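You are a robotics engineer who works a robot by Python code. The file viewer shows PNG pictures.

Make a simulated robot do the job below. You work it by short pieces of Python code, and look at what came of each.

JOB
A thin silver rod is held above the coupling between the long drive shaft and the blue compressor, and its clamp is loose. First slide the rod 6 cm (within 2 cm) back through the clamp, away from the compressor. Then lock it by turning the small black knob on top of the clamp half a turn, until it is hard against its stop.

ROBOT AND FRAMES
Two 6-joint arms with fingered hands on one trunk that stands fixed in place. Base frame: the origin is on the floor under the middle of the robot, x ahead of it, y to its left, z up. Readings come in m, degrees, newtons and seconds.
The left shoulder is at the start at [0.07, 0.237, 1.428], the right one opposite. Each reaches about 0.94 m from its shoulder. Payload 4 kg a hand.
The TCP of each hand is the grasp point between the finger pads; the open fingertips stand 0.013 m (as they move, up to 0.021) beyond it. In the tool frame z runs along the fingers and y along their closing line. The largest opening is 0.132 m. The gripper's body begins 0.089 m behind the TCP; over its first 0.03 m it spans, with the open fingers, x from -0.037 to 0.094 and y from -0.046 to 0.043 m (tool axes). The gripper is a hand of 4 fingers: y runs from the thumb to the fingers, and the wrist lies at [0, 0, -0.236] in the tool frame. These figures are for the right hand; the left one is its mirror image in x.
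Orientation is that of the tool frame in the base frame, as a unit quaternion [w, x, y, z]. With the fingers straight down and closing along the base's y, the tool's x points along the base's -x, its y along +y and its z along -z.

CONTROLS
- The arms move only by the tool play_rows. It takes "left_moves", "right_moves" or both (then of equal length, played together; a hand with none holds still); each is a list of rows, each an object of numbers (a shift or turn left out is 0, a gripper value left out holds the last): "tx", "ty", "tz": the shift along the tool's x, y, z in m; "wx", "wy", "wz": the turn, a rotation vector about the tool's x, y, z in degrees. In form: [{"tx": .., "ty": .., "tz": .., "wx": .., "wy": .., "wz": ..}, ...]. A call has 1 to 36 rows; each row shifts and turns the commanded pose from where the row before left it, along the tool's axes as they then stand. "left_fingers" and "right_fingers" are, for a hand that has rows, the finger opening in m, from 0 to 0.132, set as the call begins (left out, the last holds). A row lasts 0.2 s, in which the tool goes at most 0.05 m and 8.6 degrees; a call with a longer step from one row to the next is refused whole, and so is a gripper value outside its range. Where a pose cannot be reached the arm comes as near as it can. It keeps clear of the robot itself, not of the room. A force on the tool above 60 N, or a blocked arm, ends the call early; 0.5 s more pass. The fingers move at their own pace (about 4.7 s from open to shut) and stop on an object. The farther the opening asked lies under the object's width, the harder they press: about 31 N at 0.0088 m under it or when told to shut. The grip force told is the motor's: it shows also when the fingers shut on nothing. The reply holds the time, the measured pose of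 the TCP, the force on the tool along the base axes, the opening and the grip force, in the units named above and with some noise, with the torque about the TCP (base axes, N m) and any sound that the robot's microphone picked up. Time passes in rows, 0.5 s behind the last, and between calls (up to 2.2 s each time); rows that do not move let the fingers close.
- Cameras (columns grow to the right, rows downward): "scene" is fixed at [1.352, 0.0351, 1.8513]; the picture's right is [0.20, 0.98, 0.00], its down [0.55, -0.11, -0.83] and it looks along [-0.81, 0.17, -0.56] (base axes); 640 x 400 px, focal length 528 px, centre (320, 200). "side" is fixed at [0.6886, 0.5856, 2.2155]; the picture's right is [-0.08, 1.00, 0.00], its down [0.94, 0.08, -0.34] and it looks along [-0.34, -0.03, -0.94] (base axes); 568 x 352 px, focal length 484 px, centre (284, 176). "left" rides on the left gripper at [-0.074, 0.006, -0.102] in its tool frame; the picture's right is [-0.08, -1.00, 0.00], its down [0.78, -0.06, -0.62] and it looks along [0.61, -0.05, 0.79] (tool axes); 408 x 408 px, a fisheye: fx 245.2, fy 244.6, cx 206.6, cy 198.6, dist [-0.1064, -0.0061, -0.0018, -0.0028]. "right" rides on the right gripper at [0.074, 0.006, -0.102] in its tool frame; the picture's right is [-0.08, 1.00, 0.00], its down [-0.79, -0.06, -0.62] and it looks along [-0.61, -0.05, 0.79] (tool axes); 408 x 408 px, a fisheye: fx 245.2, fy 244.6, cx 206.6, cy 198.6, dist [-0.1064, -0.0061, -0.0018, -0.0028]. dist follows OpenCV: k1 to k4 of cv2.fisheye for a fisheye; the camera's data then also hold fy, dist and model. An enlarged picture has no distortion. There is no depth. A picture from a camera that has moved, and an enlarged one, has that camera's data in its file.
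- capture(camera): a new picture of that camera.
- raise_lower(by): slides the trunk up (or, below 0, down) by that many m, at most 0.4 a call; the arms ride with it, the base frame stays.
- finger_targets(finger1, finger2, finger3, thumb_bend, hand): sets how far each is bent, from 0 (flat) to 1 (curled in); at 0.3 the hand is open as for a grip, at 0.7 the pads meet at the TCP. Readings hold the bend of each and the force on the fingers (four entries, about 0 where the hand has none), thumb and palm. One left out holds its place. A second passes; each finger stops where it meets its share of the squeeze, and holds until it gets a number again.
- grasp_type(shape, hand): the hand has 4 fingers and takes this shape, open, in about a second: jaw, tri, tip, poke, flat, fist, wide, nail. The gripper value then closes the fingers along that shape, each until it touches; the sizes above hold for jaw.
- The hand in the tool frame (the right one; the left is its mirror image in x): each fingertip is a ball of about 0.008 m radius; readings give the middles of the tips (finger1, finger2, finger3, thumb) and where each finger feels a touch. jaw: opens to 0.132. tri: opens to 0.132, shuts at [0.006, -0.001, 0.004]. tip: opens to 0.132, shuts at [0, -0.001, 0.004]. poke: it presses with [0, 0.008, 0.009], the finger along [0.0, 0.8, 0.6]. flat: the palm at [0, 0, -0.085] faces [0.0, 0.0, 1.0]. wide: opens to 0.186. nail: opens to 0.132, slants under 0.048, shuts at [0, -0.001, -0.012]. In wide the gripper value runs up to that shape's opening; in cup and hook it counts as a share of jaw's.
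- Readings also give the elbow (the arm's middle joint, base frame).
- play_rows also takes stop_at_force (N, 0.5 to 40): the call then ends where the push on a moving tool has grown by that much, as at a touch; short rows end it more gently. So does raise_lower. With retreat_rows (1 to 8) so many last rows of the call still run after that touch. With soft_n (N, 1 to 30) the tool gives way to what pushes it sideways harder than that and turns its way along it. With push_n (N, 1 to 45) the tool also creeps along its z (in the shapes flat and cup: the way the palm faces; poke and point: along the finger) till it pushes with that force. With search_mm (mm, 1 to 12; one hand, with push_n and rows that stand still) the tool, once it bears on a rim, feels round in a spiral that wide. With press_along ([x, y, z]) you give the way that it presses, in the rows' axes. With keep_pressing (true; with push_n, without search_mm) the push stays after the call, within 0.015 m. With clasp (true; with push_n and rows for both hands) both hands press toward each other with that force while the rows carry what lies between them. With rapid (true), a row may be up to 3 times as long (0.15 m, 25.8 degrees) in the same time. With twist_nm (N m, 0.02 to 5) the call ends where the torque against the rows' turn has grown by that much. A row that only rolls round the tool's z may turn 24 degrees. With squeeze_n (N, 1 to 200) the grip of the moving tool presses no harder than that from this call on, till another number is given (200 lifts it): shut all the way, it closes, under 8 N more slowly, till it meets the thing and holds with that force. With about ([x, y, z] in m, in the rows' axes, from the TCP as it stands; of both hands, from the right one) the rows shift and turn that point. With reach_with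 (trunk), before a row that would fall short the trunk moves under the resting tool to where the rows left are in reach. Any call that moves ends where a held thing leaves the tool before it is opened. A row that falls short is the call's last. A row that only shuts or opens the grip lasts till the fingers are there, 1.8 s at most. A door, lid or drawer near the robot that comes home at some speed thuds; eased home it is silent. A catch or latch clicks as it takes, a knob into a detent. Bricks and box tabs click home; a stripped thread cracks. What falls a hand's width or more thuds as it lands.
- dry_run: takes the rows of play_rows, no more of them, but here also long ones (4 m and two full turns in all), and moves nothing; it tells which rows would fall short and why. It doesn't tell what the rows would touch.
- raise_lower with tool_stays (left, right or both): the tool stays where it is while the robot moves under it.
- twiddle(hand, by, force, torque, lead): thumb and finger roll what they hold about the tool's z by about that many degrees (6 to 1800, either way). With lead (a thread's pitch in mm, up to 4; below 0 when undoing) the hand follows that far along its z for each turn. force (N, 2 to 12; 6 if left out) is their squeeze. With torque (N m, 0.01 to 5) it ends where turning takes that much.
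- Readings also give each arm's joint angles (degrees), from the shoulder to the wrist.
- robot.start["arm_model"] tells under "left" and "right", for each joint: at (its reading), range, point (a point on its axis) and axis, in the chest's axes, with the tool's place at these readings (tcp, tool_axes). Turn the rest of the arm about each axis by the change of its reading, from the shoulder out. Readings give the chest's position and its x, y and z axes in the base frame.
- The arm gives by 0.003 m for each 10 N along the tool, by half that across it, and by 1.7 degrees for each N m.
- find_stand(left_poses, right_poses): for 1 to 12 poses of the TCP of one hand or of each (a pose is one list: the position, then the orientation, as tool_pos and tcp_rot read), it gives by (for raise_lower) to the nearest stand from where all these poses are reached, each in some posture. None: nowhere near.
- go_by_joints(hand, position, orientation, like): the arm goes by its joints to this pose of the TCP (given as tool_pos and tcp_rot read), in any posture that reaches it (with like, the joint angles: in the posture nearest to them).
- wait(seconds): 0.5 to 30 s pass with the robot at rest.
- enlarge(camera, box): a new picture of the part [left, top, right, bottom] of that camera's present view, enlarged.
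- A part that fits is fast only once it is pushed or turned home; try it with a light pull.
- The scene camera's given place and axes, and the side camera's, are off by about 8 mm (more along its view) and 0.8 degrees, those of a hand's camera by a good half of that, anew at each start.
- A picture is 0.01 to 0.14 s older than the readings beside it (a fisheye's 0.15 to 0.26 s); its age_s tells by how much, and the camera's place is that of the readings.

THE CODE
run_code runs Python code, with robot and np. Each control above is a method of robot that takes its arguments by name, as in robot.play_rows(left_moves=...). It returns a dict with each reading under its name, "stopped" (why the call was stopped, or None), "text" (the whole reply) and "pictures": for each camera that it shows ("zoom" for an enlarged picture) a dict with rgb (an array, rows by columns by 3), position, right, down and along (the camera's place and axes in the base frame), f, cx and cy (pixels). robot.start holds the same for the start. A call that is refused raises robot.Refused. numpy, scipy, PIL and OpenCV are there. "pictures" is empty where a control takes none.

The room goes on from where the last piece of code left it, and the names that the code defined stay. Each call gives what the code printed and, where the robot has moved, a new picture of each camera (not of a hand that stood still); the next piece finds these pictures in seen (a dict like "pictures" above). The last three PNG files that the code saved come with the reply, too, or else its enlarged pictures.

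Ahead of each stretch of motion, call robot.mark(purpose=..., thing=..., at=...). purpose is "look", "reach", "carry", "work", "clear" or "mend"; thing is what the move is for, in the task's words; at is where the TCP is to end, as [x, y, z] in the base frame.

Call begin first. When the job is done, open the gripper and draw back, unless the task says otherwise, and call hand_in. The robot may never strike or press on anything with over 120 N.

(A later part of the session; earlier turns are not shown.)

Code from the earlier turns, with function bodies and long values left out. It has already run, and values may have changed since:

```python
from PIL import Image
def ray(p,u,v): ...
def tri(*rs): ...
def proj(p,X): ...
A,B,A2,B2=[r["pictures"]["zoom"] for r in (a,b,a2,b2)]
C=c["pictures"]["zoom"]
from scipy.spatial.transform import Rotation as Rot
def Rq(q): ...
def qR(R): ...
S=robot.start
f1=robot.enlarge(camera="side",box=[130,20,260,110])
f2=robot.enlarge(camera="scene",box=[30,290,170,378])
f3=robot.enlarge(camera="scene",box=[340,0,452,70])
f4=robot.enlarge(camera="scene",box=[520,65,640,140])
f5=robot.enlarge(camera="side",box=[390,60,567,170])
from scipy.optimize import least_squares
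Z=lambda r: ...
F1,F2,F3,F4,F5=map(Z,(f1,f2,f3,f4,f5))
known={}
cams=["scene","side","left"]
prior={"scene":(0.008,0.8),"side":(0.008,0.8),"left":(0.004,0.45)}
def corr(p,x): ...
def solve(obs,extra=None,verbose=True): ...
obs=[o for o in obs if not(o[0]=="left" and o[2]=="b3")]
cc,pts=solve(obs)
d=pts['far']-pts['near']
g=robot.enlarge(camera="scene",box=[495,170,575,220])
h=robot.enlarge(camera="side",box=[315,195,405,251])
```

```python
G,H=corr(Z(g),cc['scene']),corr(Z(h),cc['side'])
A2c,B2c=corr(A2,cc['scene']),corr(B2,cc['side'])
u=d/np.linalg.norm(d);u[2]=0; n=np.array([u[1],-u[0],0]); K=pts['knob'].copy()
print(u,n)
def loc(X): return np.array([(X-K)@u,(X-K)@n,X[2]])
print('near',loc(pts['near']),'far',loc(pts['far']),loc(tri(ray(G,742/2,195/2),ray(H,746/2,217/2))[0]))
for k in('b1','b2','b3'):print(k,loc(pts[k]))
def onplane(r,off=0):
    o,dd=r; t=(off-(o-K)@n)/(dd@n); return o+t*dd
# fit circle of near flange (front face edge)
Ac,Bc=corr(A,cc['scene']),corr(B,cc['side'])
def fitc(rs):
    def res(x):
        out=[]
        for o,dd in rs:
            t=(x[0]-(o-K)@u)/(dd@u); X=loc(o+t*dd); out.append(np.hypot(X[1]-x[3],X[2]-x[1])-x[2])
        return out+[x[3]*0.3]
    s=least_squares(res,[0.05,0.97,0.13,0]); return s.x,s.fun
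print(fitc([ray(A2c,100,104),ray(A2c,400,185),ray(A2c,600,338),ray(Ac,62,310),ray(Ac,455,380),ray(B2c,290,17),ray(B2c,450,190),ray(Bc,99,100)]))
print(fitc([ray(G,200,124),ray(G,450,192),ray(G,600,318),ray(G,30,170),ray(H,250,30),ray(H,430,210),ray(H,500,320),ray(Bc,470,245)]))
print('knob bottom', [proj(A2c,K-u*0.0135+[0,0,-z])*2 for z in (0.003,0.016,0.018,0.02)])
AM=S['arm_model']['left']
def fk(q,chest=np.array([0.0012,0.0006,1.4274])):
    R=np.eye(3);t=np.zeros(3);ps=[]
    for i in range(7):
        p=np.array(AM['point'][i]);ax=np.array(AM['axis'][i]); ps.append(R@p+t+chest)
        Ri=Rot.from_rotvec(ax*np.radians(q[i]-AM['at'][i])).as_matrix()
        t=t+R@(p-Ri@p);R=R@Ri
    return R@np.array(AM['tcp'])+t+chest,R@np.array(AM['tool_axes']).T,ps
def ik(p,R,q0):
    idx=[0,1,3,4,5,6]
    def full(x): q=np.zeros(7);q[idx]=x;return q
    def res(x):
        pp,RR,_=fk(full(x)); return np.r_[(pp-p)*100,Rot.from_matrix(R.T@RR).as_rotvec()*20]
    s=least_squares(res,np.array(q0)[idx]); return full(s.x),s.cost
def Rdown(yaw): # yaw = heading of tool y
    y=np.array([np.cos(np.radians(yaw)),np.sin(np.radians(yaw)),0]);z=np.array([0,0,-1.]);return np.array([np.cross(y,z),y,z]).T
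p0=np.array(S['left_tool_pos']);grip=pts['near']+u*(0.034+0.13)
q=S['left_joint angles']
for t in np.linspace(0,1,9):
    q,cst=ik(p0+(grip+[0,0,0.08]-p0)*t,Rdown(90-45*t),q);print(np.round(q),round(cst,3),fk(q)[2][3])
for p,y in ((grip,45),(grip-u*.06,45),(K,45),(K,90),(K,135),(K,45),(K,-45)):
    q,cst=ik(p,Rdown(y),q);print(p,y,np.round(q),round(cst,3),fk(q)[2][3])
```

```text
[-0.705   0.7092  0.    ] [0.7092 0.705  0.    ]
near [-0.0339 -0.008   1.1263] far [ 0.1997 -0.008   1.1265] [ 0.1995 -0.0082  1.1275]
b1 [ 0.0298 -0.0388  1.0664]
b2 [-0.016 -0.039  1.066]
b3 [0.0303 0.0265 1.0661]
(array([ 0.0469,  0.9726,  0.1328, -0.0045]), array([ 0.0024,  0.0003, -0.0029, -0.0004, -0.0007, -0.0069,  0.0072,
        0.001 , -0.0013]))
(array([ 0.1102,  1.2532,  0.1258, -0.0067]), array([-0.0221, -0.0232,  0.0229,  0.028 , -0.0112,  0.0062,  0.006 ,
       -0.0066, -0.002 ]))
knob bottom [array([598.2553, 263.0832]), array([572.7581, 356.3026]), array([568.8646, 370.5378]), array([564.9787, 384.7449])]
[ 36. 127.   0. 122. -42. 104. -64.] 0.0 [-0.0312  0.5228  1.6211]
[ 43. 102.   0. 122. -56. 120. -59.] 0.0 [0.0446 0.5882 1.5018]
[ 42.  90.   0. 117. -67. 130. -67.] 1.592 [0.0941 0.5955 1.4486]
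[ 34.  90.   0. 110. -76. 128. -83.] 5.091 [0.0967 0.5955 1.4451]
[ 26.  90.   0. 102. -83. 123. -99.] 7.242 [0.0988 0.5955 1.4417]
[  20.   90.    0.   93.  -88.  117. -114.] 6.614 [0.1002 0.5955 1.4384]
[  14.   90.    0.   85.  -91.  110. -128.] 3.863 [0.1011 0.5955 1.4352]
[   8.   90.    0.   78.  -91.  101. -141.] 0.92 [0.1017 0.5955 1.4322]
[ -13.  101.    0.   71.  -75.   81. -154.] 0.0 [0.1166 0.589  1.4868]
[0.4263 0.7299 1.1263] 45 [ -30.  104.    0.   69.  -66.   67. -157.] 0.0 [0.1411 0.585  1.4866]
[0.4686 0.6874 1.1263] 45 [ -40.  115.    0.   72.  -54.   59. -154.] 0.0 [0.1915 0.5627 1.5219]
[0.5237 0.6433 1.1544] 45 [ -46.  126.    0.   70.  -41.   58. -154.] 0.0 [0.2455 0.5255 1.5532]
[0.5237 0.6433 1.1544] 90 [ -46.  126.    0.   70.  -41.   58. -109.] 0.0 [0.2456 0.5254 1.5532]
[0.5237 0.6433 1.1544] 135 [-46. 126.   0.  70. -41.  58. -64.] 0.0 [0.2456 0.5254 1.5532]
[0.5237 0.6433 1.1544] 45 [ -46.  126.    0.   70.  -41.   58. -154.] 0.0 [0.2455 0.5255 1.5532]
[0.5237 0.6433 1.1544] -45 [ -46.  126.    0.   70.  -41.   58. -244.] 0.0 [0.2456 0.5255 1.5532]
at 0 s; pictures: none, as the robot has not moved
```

```python
from scipy.spatial.transform import Slerp
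def rows_from(p,R,poses):
    rows=[]
    for p2,R2 in poses:
        t=R.T@(p2-p);w=np.degrees(Rot.from_matrix(R.T@R2).as_rotvec())
        rows.append(dict(zip(("tx","ty","tz","wx","wy","wz"),map(float,np.r_[t,w]))));p,R=p2,R2
    return rows
def ease(N,a=0.25):
    t=(np.arange(N)+.5)/N; v=np.minimum(1,np.minimum(t,1-t)/a); return np.cumsum(v)/v.sum()
def bez(ctrl,t):
    c=[np.array(x,float) for x in ctrl]
    while len(c)>1: c=[c[i]*(1-t)+c[i+1]*t for i in range(len(c)-1)]
    return c[0]
def path(ctrl,R0,R1,N):
    sl=Slerp([0,1],Rot.from_matrix([R0,R1])); return [(bez(ctrl,t),sl(min(t,1)).as_matrix()) for t in ease(N)]
def pose(r): return np.array(r['left_tool_pos']),Rq(r['left_tcp_rot'])
def show(r):
    for k in r:
        if k in('stopped','t') or k.startswith('left_') or 'sound' in k: print(k,r[k])
def W(s,o,z): X=K+u*s+n*o; X[2]=z; return X
Rg=Rdown(224.8); Rg=Rg@Rot.from_rotvec([0,np.radians(-10),0]).as_matrix(); print(Rg, Rg[:,2]@u)
grip=W(0.14,-0.008,1.1268)-Rg[:,2]*0.004
pre=grip-Rg[:,2]*0.07
p0,R0=pose(S)
ps=path([p0,p0+[0.17,0.08,0.0],pre-Rg[:,2]*0.16+[0.03,-0.01,0],pre],R0,Rg,24)
q=S['left_joint angles']
for p,R in ps:
    q,cst=ik(p,R,q);print(p,np.round(q),round(cst,3),fk(q)[2][3])
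print(ik(grip,Rg,q))
rows=rows_from(p0,R0,ps)
print(robot.dry_run(left_moves=rows+rows_from(pre,Rg,[(grip,Rg),(grip-u*.06,Rg)]))['text'])
```

```text
[[ 0.6939 -0.7096 -0.1224]
 [-0.6988 -0.7046  0.1232]
 [-0.1736  0.     -0.9848]] 0.17364810839606887
[0.2736 0.399  1.4877] [ 36. 127.   0. 122. -42. 103. -64.] 0.0 [-0.0301  0.5221  1.6227]
[0.2805 0.4025 1.4876] [ 34. 128.   0. 121. -42. 103. -63.] 0.0 [-0.0267  0.5203  1.627 ]
[0.2918 0.4086 1.487 ] [ 32. 128.   0. 120. -43. 101. -61.] 0.0 [-0.0205  0.518   1.6331]
[0.3068 0.4179 1.4856] [ 29. 129.   0. 118. -45. 100. -59.] 0.0 [-0.0114  0.516   1.6396]
[0.3249 0.4308 1.4826] [ 26. 129.   0. 115. -46.  99. -55.] 0.0 [0.0009 0.5152 1.645 ]
[0.3453 0.4481 1.4773] [ 22. 129.   0. 112. -49.  98. -51.] 0.0 [0.0158 0.5161 1.648 ]
[0.3653 0.4684 1.4695] [ 18. 128.   0. 109. -52.  97. -46.] 0.0 [0.0315 0.519  1.6478]
[0.383  0.4899 1.4597] [ 15. 127.   0. 105. -54.  96. -41.] 0.0 [0.0462 0.5231 1.6446]
[0.3985 0.5124 1.448 ] [ 11. 126.   0. 102. -57.  95. -36.] 0.0 [0.06   0.5278 1.6393]
[0.4118 0.5354 1.4346] [  8. 124.   0.  99. -60.  94. -31.] 0.0 [0.0726 0.5329 1.6325]
[0.423  0.5586 1.4195] [  5. 123.   0.  96. -62.  93. -26.] 0.0 [0.0842 0.538  1.6245]
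[0.4321 0.5817 1.4028] [  2. 121.   0.  92. -64.  92. -21.] 0.0 [0.0949 0.5428 1.6159]
[0.4392 0.6044 1.3846] [ -1. 120.   0.  89. -66.  91. -16.] 0.0 [0.1048 0.5473 1.6068]
[0.4443 0.6262 1.3651] [ -4. 119.   0.  86. -68.  90. -11.] 0.0 [0.1139 0.5514 1.5974]
[0.4474 0.6469 1.3444] [ -7. 117.   0.  83. -69.  88.  -6.] 0.0 [0.1223 0.5551 1.5879]
[0.4487 0.6661 1.3225] [-10. 116.   0.  81. -70.  86.  -1.] 0.0 [0.1301 0.5584 1.5783]
[0.4481 0.6835 1.2996] [-14. 115.   0.  78. -71.  85.   5.] 0.0 [0.137  0.5615 1.5686]
[0.4458 0.6987 1.2757] [-17. 114.   0.  76. -71.  83.  11.] 0.0 [0.143  0.5644 1.5586]
[0.4421 0.7104 1.2531] [-20. 113.   0.  74. -72.  81.  16.] 0.0 [0.1474 0.567  1.5491]
[0.438  0.7183 1.2342] [-22. 112.   0.  73. -72.  79.  21.] 0.0 [0.1501 0.5692 1.5412]
[0.4341 0.7232 1.2192] [-24. 111.   0.  73. -72.  78.  25.] 0.0 [0.1515 0.571  1.5348]
[0.431  0.726  1.2084] [-25. 111.   0.  72. -72.  77.  27.] 0.0 [0.152  0.5723 1.5301]
[0.4291 0.7274 1.2019] [-25. 110.   0.  72. -72.  77.  29.] 0.0 [0.1522 0.5731 1.5272]
[0.4284 0.7279 1.1997] [-25. 110.   0.  72. -72.  76.  30.] 0.0 [0.1522 0.5734 1.5263]
(array([-36.0239, 109.8977,   0.    ,  70.8226, -69.1253,  66.78  ,
        28.65  ]), np.float64(2.860117825861414e-18))
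every row is in reach
left fingertips at the last pose, as now bent (base frame): [[0.392, 0.658, 1.13], [0.408, 0.642, 1.126], [0.424, 0.626, 1.122], [0.515, 0.748, 1.127]]
at 0 s; pictures: scene, side
```

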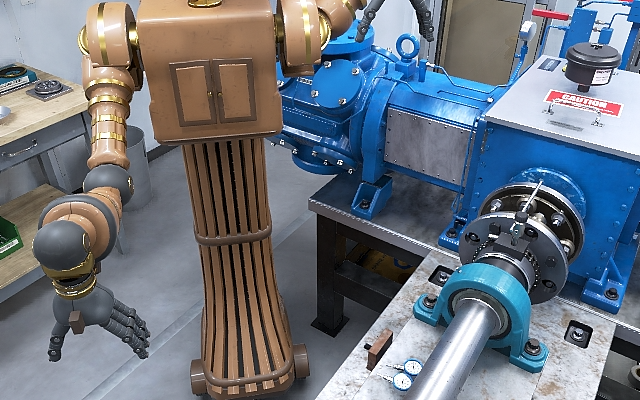

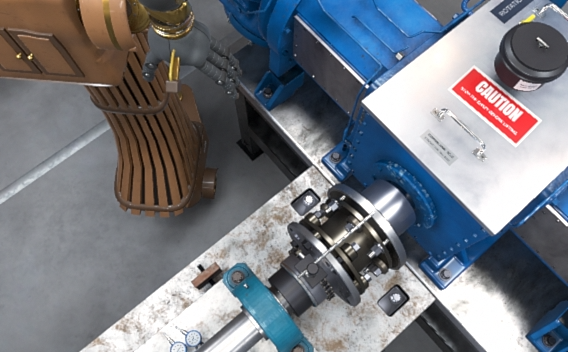

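```python
robot.mark(purpose="reach",thing="thin silver rod",at=grip.tolist())
r=robot.grasp_type(shape="tip",hand="left")
r=robot.play_rows(left_moves=rows,left_fingers=0.04);show(r)
print(pre,qR(Rg))
```

```text
stopped None
t 6.2
left_tool_pos [0.4294, 0.7284, 1.1986]
left_tcp_rot [-0.032, 0.919, -0.385, -0.081]
left_wrist_force [-0.2, -0.2, 0.4]
left_ft_torque [-0.01, 0.01, 0.0]
left_opening 0.0377
left_gripper_force 0.1
left_shape tip
left_bend [0.01, 0.58, 0.01, 0.58]
left_finger forces [0.1, 0.0, 0.0, 0.1, 0.0, 0.1]
left_fingertips [[-0.0232, 0.1024, -0.012], [-0.0003, 0.0277, 0.0059], [0.023, 0.1031, -0.0122], [0.0001, -0.0288, 0.0038]]
left_joint angles [-25.8, 110.5, 0.0, 72.0, -71.7, 76.4, 29.3]
left_elbow [0.15, 0.5716, 1.5271]
[0.4284 0.7279 1.1997] [np.float64(-0.03349354428086614), np.float64(0.9196971235120808), np.float64(-0.3828329629351531), np.float64(-0.0804630721847086)]
at 6 s; pictures: scene, left, side
```

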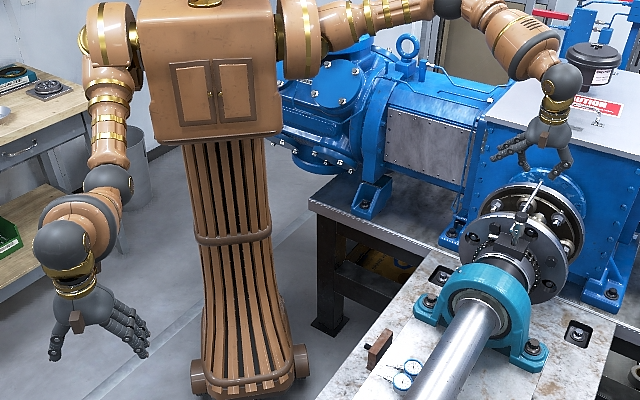

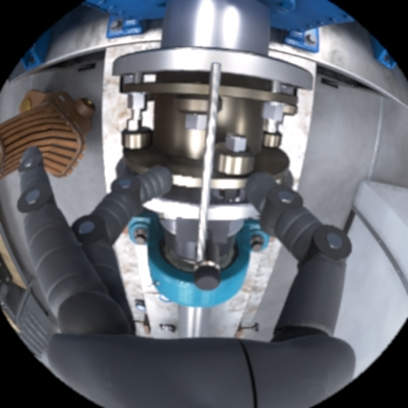

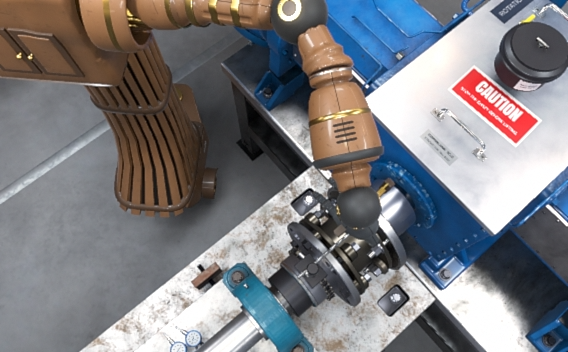

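```python
from PIL import ImageDraw
r1=r
def view(cam,box,name,marks=(),sc=2):
    p=Z(robot.enlarge(camera=cam,box=box)); im=Image.fromarray(p['rgb']); im=im.resize((im.width*sc,im.height*sc),Image.LANCZOS)
    dr=ImageDraw.Draw(im); pc=corr(p,cc[cam])
    for X in marks:
        x,y=proj(pc,X)*sc; dr.ellipse([x-3,y-3,x+3,y+3],outline=(255,0,0)); print(name,np.round([x,y]))
    im.save(name+".png"); return p
def tips(r):
    p,R=pose(r); return [p+R@np.array(f) for f in r['left_fingertips']]
L1=view("left",[180,40,250,110],"l1",[pts['far']])
L2=view("left",[170,235,240,305],"l2",[pts['knob'],pts['near']])
S1=view("scene",[480,135,592,205],"s1",tips(r)+[pts['far']])
```

```text
l1 [422. 311.]
l2 [446. 556.]
l2 [346. 564.]
s1 [248. 159.]
s1 [548. 392.]
s1 [162. 280.]
s1 [829. 470.]
s1 [700. 542.]
at 6 s; pictures: l1.png, l2.png, s1.png
```

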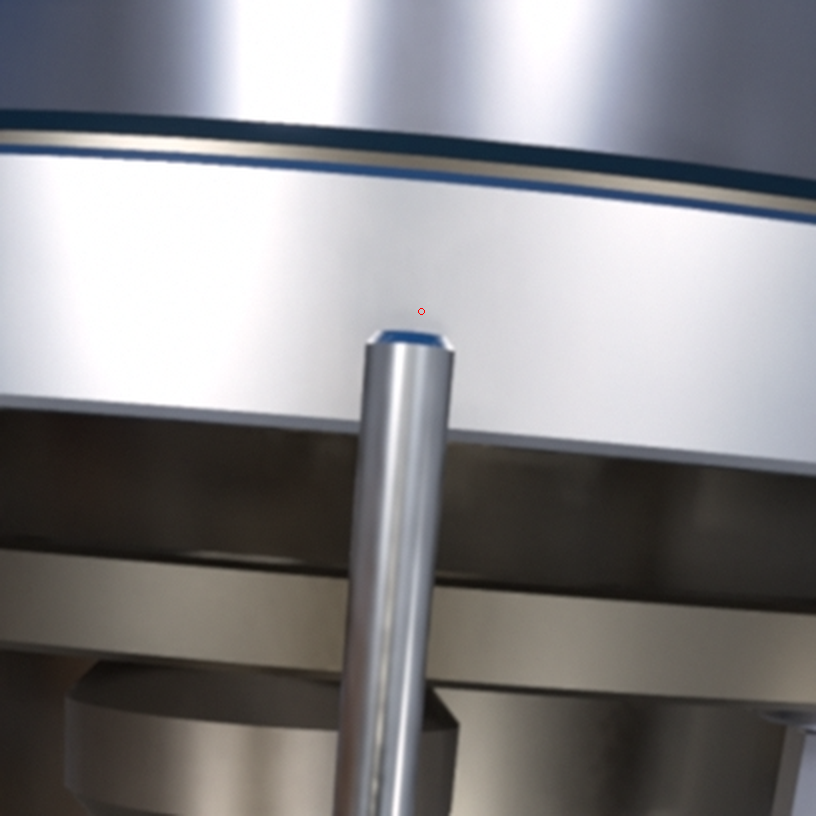

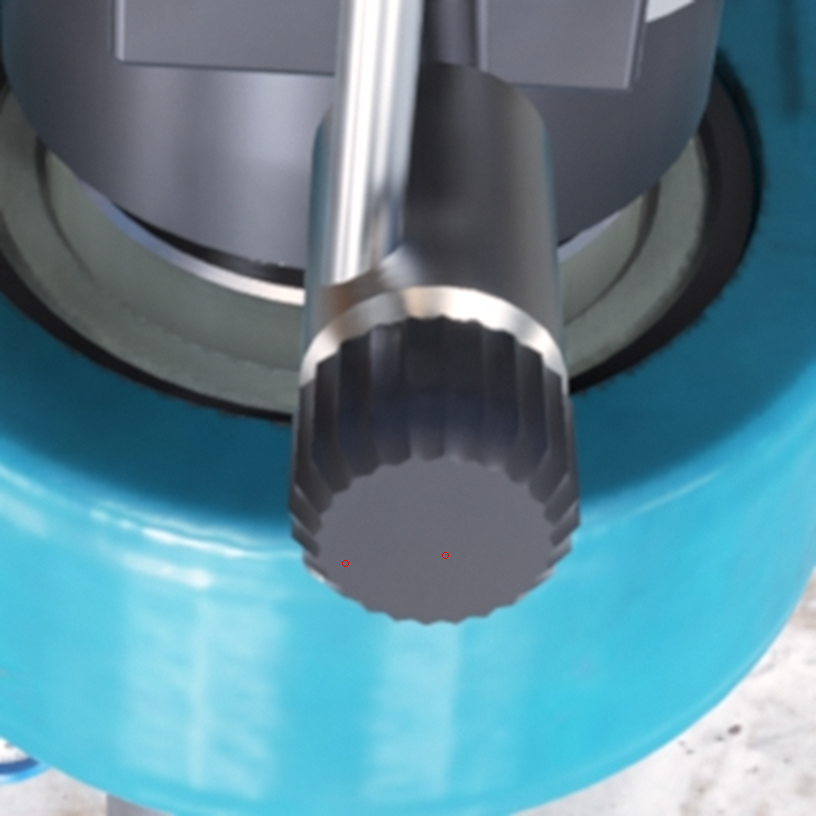

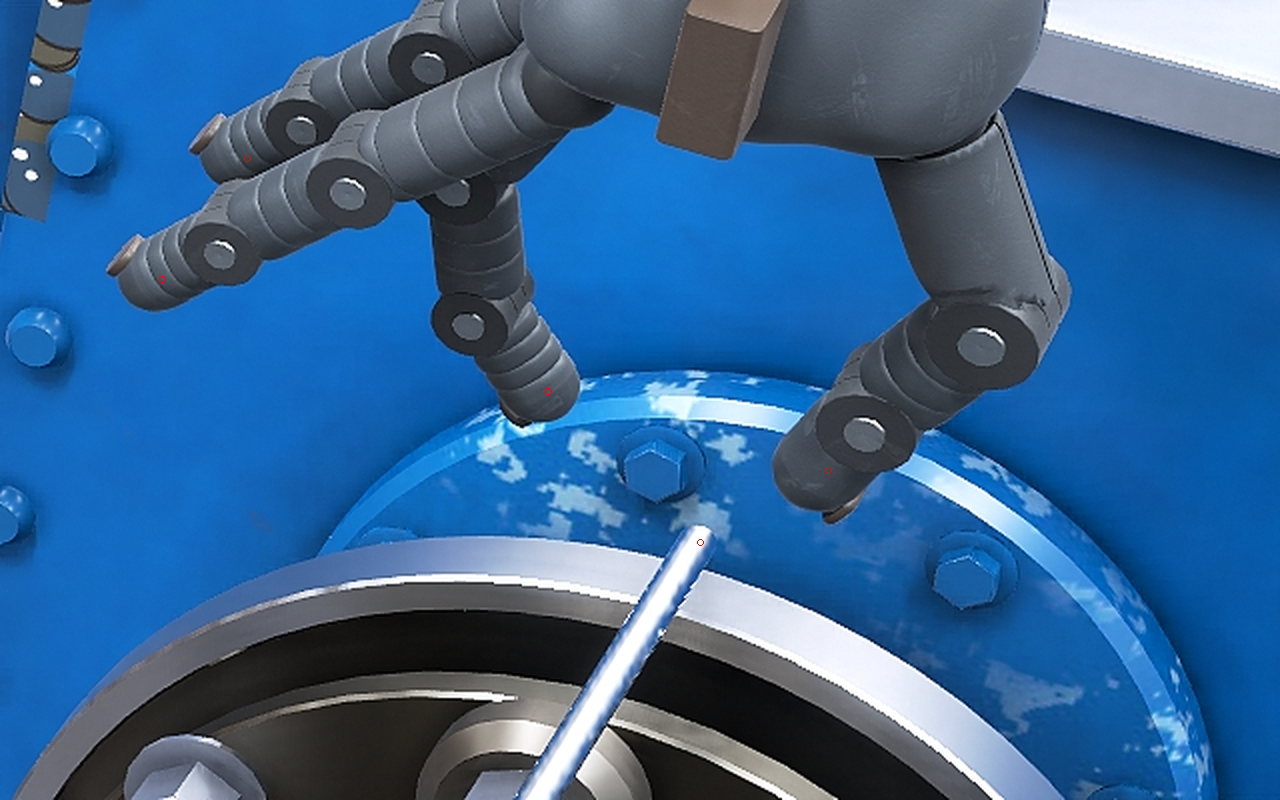

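```python
T1=tips(r1)
L3=view("left",[130,110,290,270],"l3",[T1[1],T1[3]])
```

```text
l3 [191. 359.]
l3 [667. 404.]
at 6 s; pictures: l3.png
```

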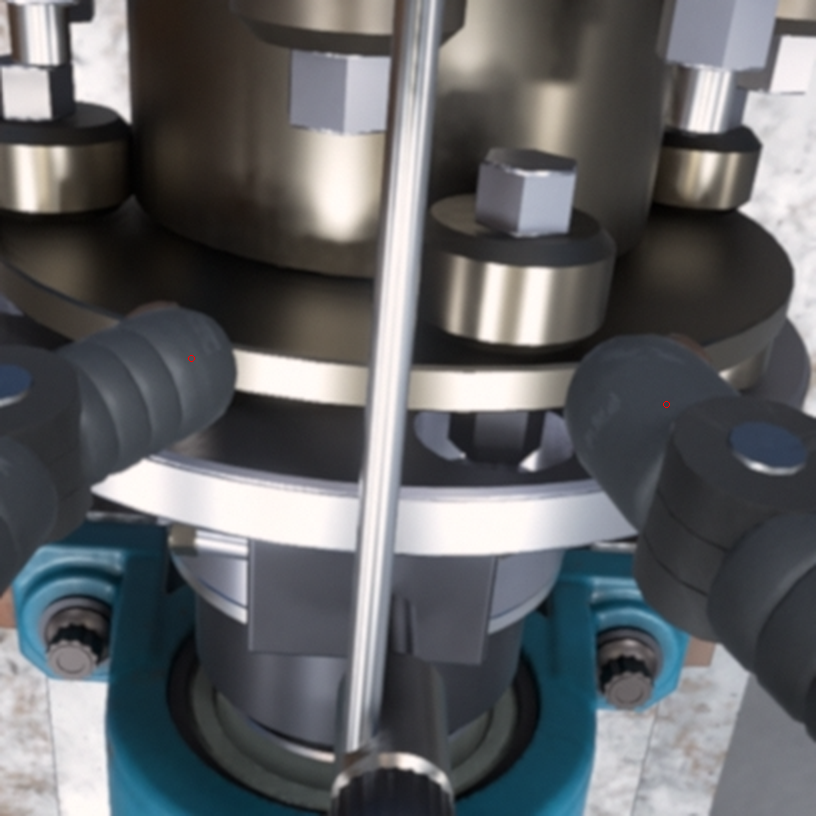

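```python
for i in range(4): known['t%d'%i]=T1[i]
obs+=[("left",L1,"far",205,168,4),("left",L2,"knob",219,270,4),
("left",L3,"t1",168/2,364/2,3),("left",L3,"t3",644/2,406/2,3),
("scene",S1,"t1",543/2,388/2,3),("scene",S1,"t3",818/2,470/2,3),("scene",S1,"t2",152/2,278/2,3),("scene",S1,"t0",232/2,154/2,3)]
cc,pts=solve(obs)
d=pts['far']-pts['near']; print(d,np.linalg.norm(d),np.degrees(np.arctan2(d[1],d[0])))
print([loc(pts[k]) for k in('near','far','knob')])
```

```text
{'scene': array([-0.003 ,  0.0013, -0.0136, -1.1295, -0.7793, -0.5116]), 'side': array([ 0.0001,  0.0027, -0.0048, -0.2121,  0.4699, -0.0861]), 'left': array([ 0.0013,  0.0008, -0.0038, -0.2446, -0.4435, -0.3817])}
b1 [0.4765 0.6381 1.0663] [0.0012 0.001  0.0015]
b2 [0.5086 0.6054 1.0658] [0.0011 0.001  0.0015]
b3 [0.5226 0.6845 1.066 ] [0.0011 0.0011 0.0015]
c1 [0.0051 1.0039 1.1986] [0.0029 0.0022 0.0024]
c2 [0.0794 0.937  1.1988] [0.0025 0.0018 0.0023]
c3 [0.1425 1.1563 1.1987] [0.0026 0.0025 0.0024]
c4 [0.2169 1.0894 1.1985] [0.0022 0.0021 0.0022]
far [0.3786 0.7802 1.1264] [0.0007 0.0007 0.0011]
knob [0.525  0.6442 1.1541] [0.0007 0.0007 0.0008]
near [0.5432 0.6143 1.1262] [0.0008 0.0008 0.0009]
s1 [0.1439 0.9055 1.2022] [0.0021 0.0016 0.0021]
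s2 [0.2492 1.0101 1.2021] [0.0019 0.0017 0.002 ]
[('scene', 't0', [1.3, 0.4])]
[-0.1647  0.1659  0.0002] 0.23379234732960824 134.78406279705501
[array([-0.0344, -0.0066,  1.1262]), array([ 0.1994, -0.0064,  1.1264]), array([-0.0003,  0.0015,  1.1541])]
at 6 s; pictures: none, as the robot has not moved
```

```python
grip=W(0.14,-0.0065,1.1263)-Rg@np.array([0,-0.001,0.004])
ps=path([pre,grip],Rg,Rg,7)
r=robot.play_rows(left_moves=rows_from(pre,Rg,ps),left_fingers=0.024);show(r);print(grip)
if r['stopped'] is None and np.linalg.norm(r['left_wrist_force'])<3:
    r=robot.play_rows(left_moves=[{}]*3,left_fingers=0.0,squeeze_n=20);show(r)
```

```text
stopped None
t 8.1
left_tool_pos [0.4207, 0.7373, 1.1311]
left_tcp_rot [-0.032, 0.919, -0.385, -0.081]
left_wrist_force [0.2, -0.3, 0.0]
left_ft_torque [0.02, 0.02, -0.02]
left_opening 0.0233
left_gripper_force 0.0
left_shape tip
left_bend [0.0, 0.63, 0.0, 0.63]
left_finger forces [0.0, 0.1, 0.1, 0.0, 0.1, 0.0]
left_fingertips [[-0.0232, 0.1024, -0.012], [0.0004, 0.0192, 0.0052], [0.023, 0.1031, -0.0122], [0.0004, -0.0211, 0.0045]]
left_joint angles [-36.8, 110.5, 0.0, 70.1, -68.0, 66.5, 27.7]
left_elbow [0.1698, 0.5708, 1.5074]
[0.4202 0.7368 1.1302]
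stopped None
t 10.9
left_tool_pos [0.4204, 0.7379, 1.1297]
left_tcp_rot [-0.031, 0.919, -0.385, -0.08]
left_wrist_force [1.4, -0.2, -2.1]
left_mean force [0.52, 0.2, 0.0]
left_ft_torque [-0.02, 0.0, -0.02]
left_opening 0.0024
left_gripper_force 19.6
left_shape tip
left_bend [0.26, 0.7, 0.26, 0.69]
left_finger forces [0.1, 18.1, 0.0, 0.1, 18.3, 0.1]
left_fingertips [[-0.0237, 0.078, 0.0041], [-0.0001, 0.0096, 0.0051], [0.0226, 0.0786, 0.0039], [-0.0001, -0.0097, 0.0026]]
left_touch [None, [0.0004, 0.0039, 0.0038], None, [0.0006, -0.0042, 0.003]]
left_joint angles [-36.1, 110.0, 0.0, 70.6, -68.8, 66.9, 28.0]
left_elbow [0.1676, 0.5747, 1.5058]
at 11 s; pictures: scene, left, side
```

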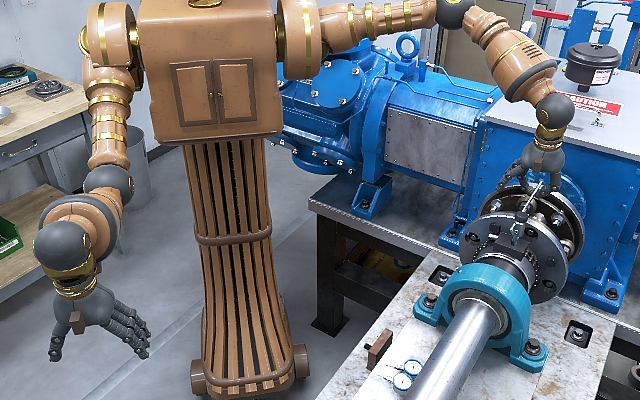

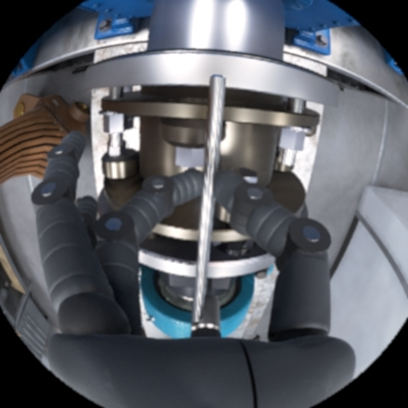

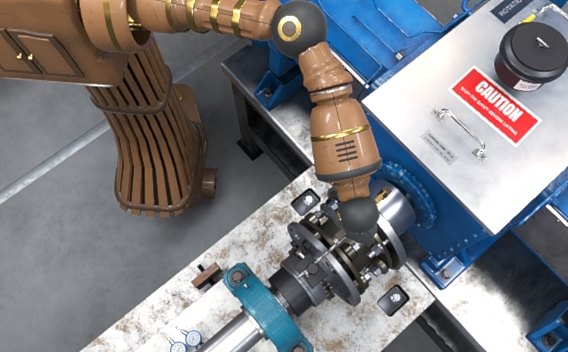

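```python
end=grip-u*0.061
robot.mark(purpose="work",thing="thin silver rod",at=end.tolist())
ps=path([grip,end],Rg,Rg,14)
r=robot.play_rows(left_moves=rows_from(grip,Rg,ps),stop_at_force=22);show(r);print(end)
r2=r
V1=view("scene",[480,190,576,260],"s1",[pts['near']-u*x for x in(0,.04,.06,.08)]+[pts['far']-u*.06,pts['knob']])
V2=view("side",[275,245,355,305],"s2",[pts['near']-u*x for x in(0,.04,.06,.08)]+[pts['knob']])
V3=view("left",[155,225,255,325],"l1",[pts['knob']])
```

```text
stopped None
t 14.3
left_tool_pos [0.4633, 0.6933, 1.1293]
left_tcp_rot [-0.031, 0.919, -0.385, -0.081]
left_wrist_force [0.0, 2.2, -2.2]
left_ft_torque [-0.01, 0.01, -0.02]
left_opening 0.0027
left_gripper_force 20.2
left_shape tip
left_bend [0.26, 0.7, 0.26, 0.69]
left_finger forces [0.1, 18.1, 0.0, 0.0, 19.7, 0.0]
left_fingertips [[-0.0237, 0.078, 0.0041], [-0.0001, 0.0096, 0.0051], [0.0226, 0.0786, 0.0039], [-0.0001, -0.0097, 0.0026]]
left_touch [None, [0.0001, 0.0041, 0.0041], None, [-0.0002, -0.0042, 0.0028]]
left_joint angles [-44.4, 120.2, 0.0, 71.7, -57.9, 61.4, 30.8]
left_elbow [0.2201, 0.5464, 1.5358]
[0.4632 0.6936 1.1302]
s1 [445. 463.]
s1 [376. 572.]
s1 [341. 629.]
s1 [305. 686.]
s1 [709.  42.]
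s1 [573. 275.]
s2 [370. 381.]
s2 [209. 519.]
s2 [128. 589.]
s2 [ 46. 659.]
s2 [542. 276.]
l1 [454. 679.]
at 14 s; pictures: scene, left, side, s1.png, s2.png, l1.png
```

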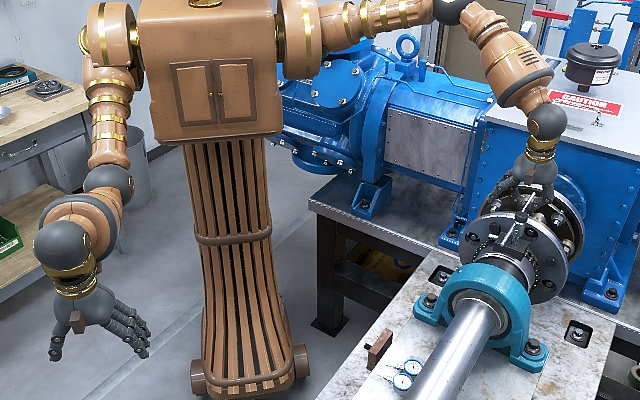

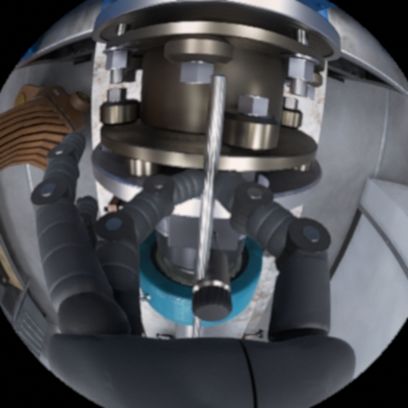

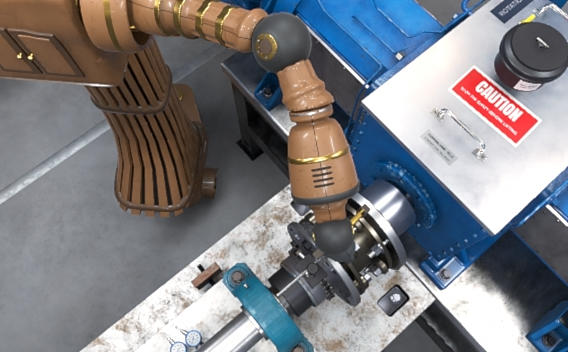

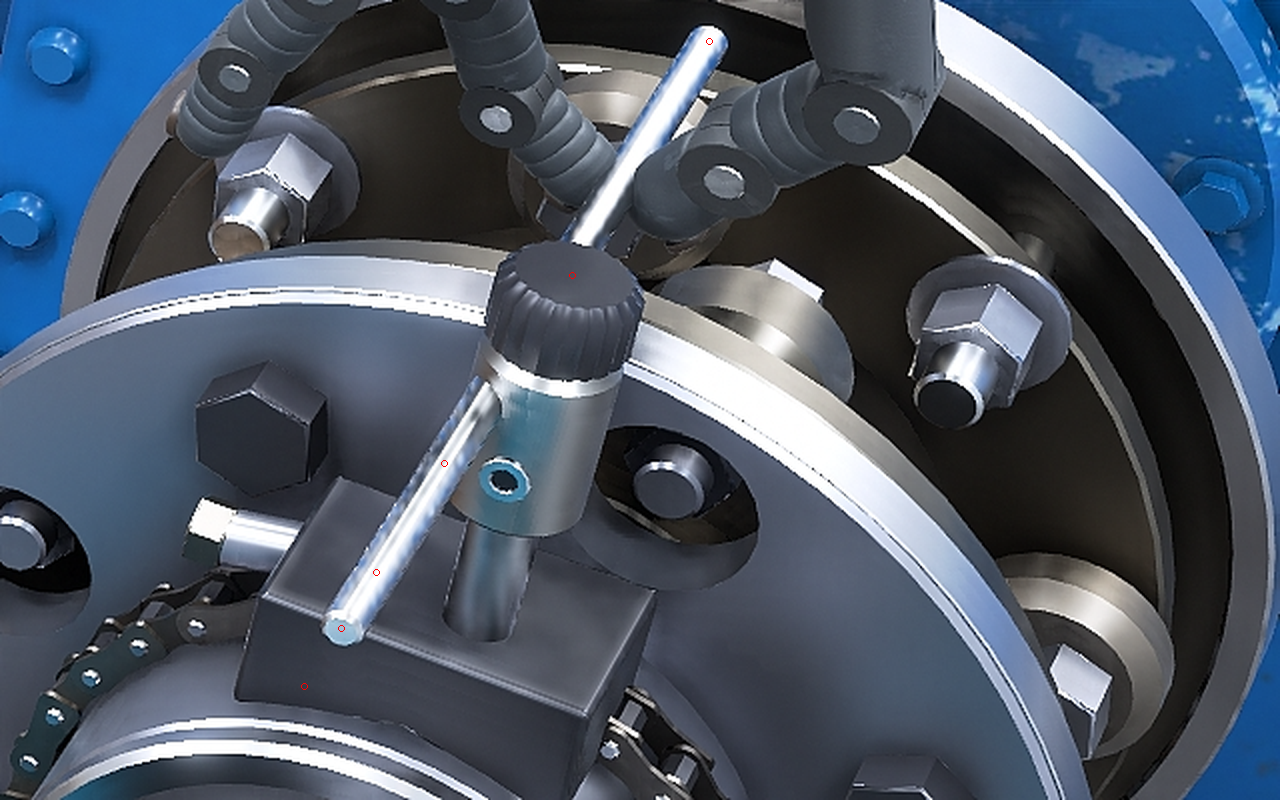

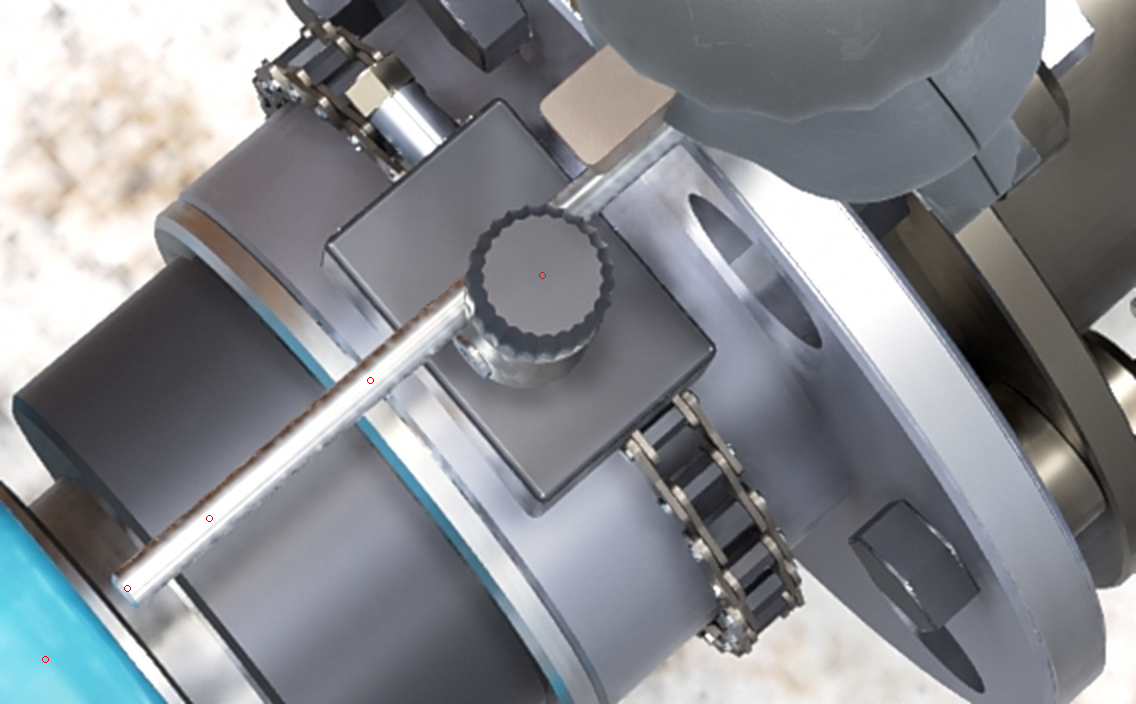

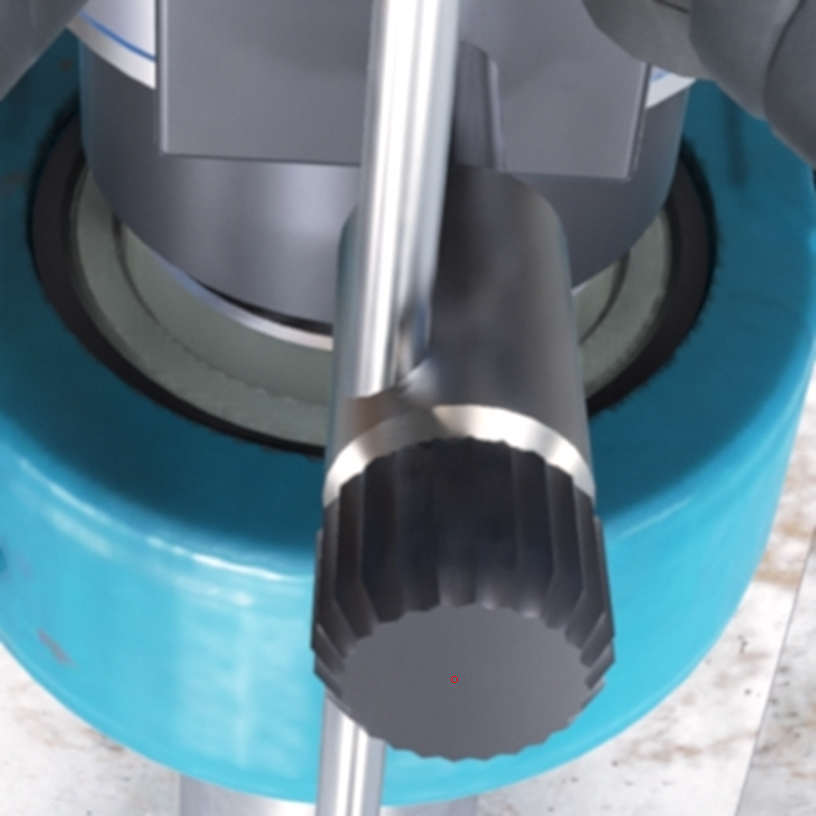

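```python
kp=W(-0.0003,0.0016,1.1505); Rk=Rdown(243)
robot.mark(purpose="clear",thing="thin silver rod",at=end.tolist())
r=robot.play_rows(left_moves=[{}],left_fingers=0.02);show(r)
robot.mark(purpose="reach",thing="small black knob",at=kp.tolist())
ps=path([end,end+[0,0,0.035],kp+u*0.02+[0,0,0.025],kp],Rg,Rk,11)
r=robot.play_rows(left_moves=rows_from(end,Rg,ps),left_fingers=0.046);show(r);print(kp)
r3=r
V1=view("scene",[480,190,576,260],"s1",[pts['near']-u*.06,pts['knob']]+tips(r))
V3=view("left",[140,120,280,260],"l1",[pts['knob']]+tips(r)[1::2])
```

```text
stopped None
t 16.1
left_tool_pos [0.4626, 0.6921, 1.1311]
left_tcp_rot [-0.032, 0.919, -0.385, -0.081]
left_wrist_force [-1.1, -0.1, 0.6]
left_mean force [0.21, 0.35, -1.02]
left_ft_torque [-0.01, -0.03, -0.01]
left_opening 0.0207
left_gripper_force 0.1
left_shape tip
left_bend [0.01, 0.64, 0.01, 0.63]
left_finger forces [0.0, 0.1, 0.0, 0.1, 0.0, 0.0]
left_fingertips [[-0.0233, 0.1022, -0.0119], [0.0002, 0.0179, 0.0041], [0.022, 0.1023, -0.0116], [0.0003, -0.0204, 0.0031]]
left_joint angles [-44.3, 120.2, 0.0, 71.7, -57.9, 61.5, 30.8]
left_elbow [0.22, 0.5467, 1.5367]
stopped None
t 18.6
left_tool_pos [0.5243, 0.6434, 1.1524]
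left_tcp_rot [-0.001, 0.972, -0.234, -0.001]
left_wrist_force [-0.5, 0.0, 0.0]
left_ft_torque [-0.01, -0.01, -0.02]
left_opening 0.0457
left_gripper_force 0.0
left_shape tip
left_bend [0.01, 0.56, 0.01, 0.56]
left_finger forces [0.1, 0.1, 0.0, 0.0, 0.0, 0.1]
left_fingertips [[-0.0233, 0.1022, -0.0119], [-0.0006, 0.0314, 0.0052], [0.022, 0.1023, -0.0116], [-0.0002, -0.0332, 0.0028]]
left_joint angles [-46.5, 126.7, 0.0, 69.7, -41.1, 57.3, 43.9]
left_elbow [0.247, 0.5244, 1.5512]
[0.525  0.6443 1.1505]
s1 [341. 629.]
s1 [573. 275.]
s1 [42. 80.]
s1 [392. 273.]
s1 [ 29. 210.]
s1 [742. 320.]
l1 [405. 421.]
l1 [ 88. 352.]
l1 [718. 413.]
at 19 s; pictures: scene, left, side, s1.png, l1.png
```

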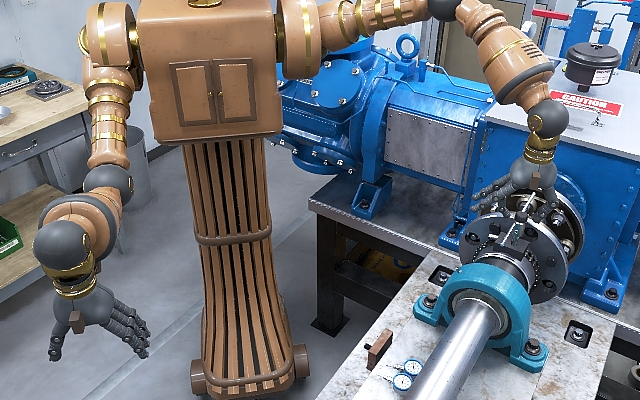

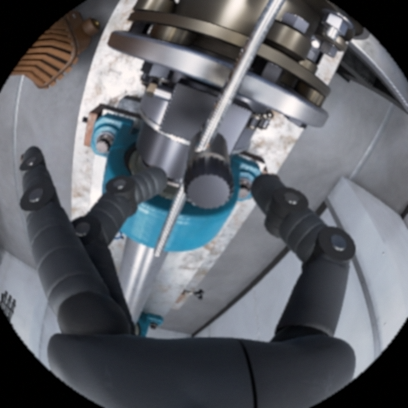

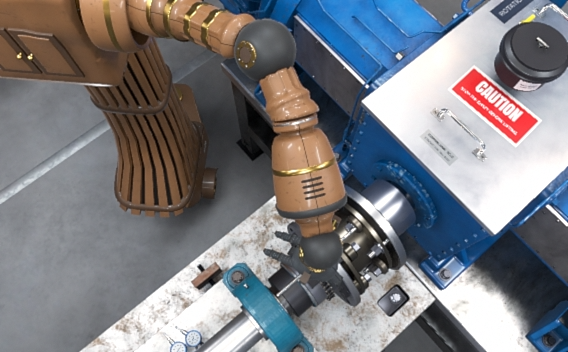

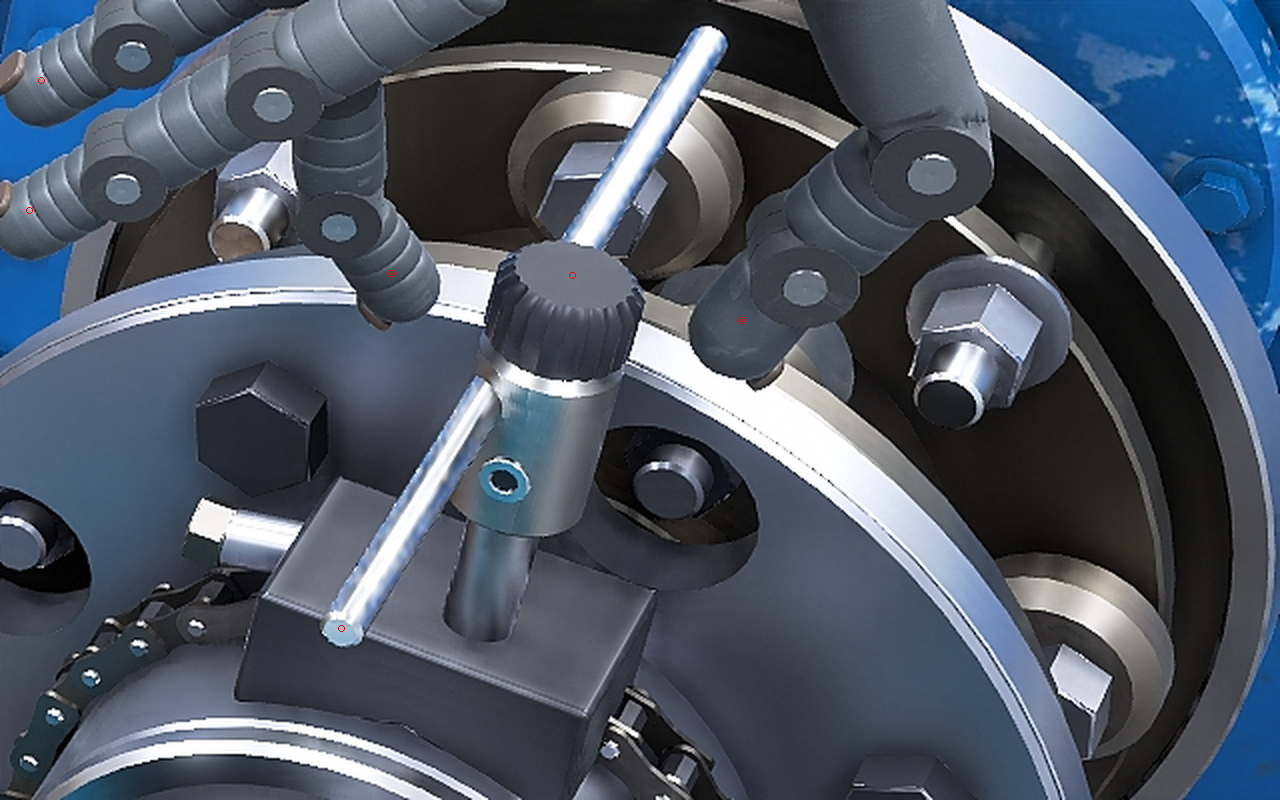

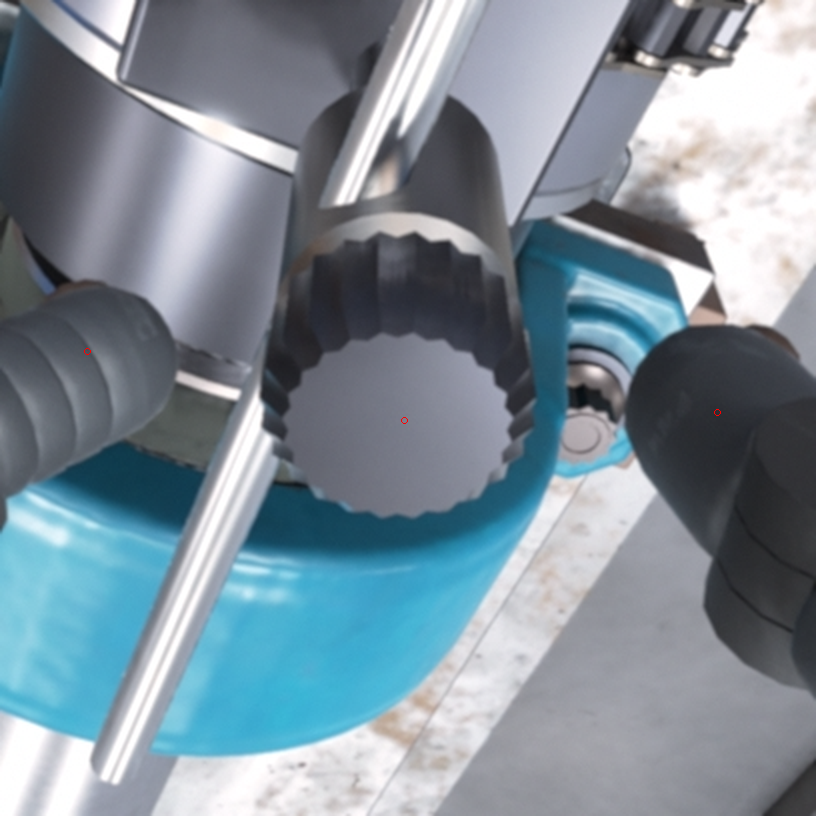

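```python
o,dd=ray(corr(V3,cc['left']),398/2,425/2); X=o+dd*(1.1541-o[2])/dd[2]
p,R=pose(r3); print('knob in tool',R.T@(X-p),X)
kp2=kp-[0,0,0.002]
robot.mark(purpose="reach",thing="small black knob",at=kp2.tolist())
r=robot.play_rows(left_moves=[{"tz":0.002},{},{},{},{}],left_fingers=0.012,squeeze_n=30);show(r)
r4=r
V1=view("scene",[480,190,576,260],"s1",[pts['near']-u*.06,pts['knob']]+tips(r))
K0=view("left",[160,130,260,230],"l1")
```

```text
knob in tool [ 0.0008 -0.0004 -0.0017] [0.5252 0.6434 1.1541]
stopped None
t 20.7
left_tool_pos [0.5237, 0.6451, 1.1476]
left_tcp_rot [0.0, 0.972, -0.234, -0.001]
left_wrist_force [-1.5, 0.2, -2.0]
left_mean force [-0.67, 0.02, -0.31]
left_ft_torque [-0.03, 0.03, -0.02]
left_opening 0.0234
left_gripper_force 29.8
left_shape tip
left_bend [0.2, 0.65, 0.2, 0.63]
left_finger forces [0.1, 26.0, 0.1, 0.0, 26.5, 0.1]
left_fingertips [[-0.023, 0.0849, 0.0004], [-0.0007, 0.0164, 0.0037], [0.0235, 0.0853, 0.0009], [0.0005, -0.0186, 0.0024]]
left_touch [None, [-0.0002, 0.0132, 0.0039], None, [0.0002, -0.0132, 0.0014]]
left_joint angles [-46.9, 126.6, 0.0, 69.7, -40.9, 57.1, 43.6]
left_elbow [0.2472, 0.5217, 1.5533]
s1 [341. 629.]
s1 [573. 275.]
s1 [123. 161.]
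s1 [475. 296.]
s1 [110. 297.]
s1 [664. 325.]
at 21 s; pictures: scene, left, side, s1.png, l1.png
```

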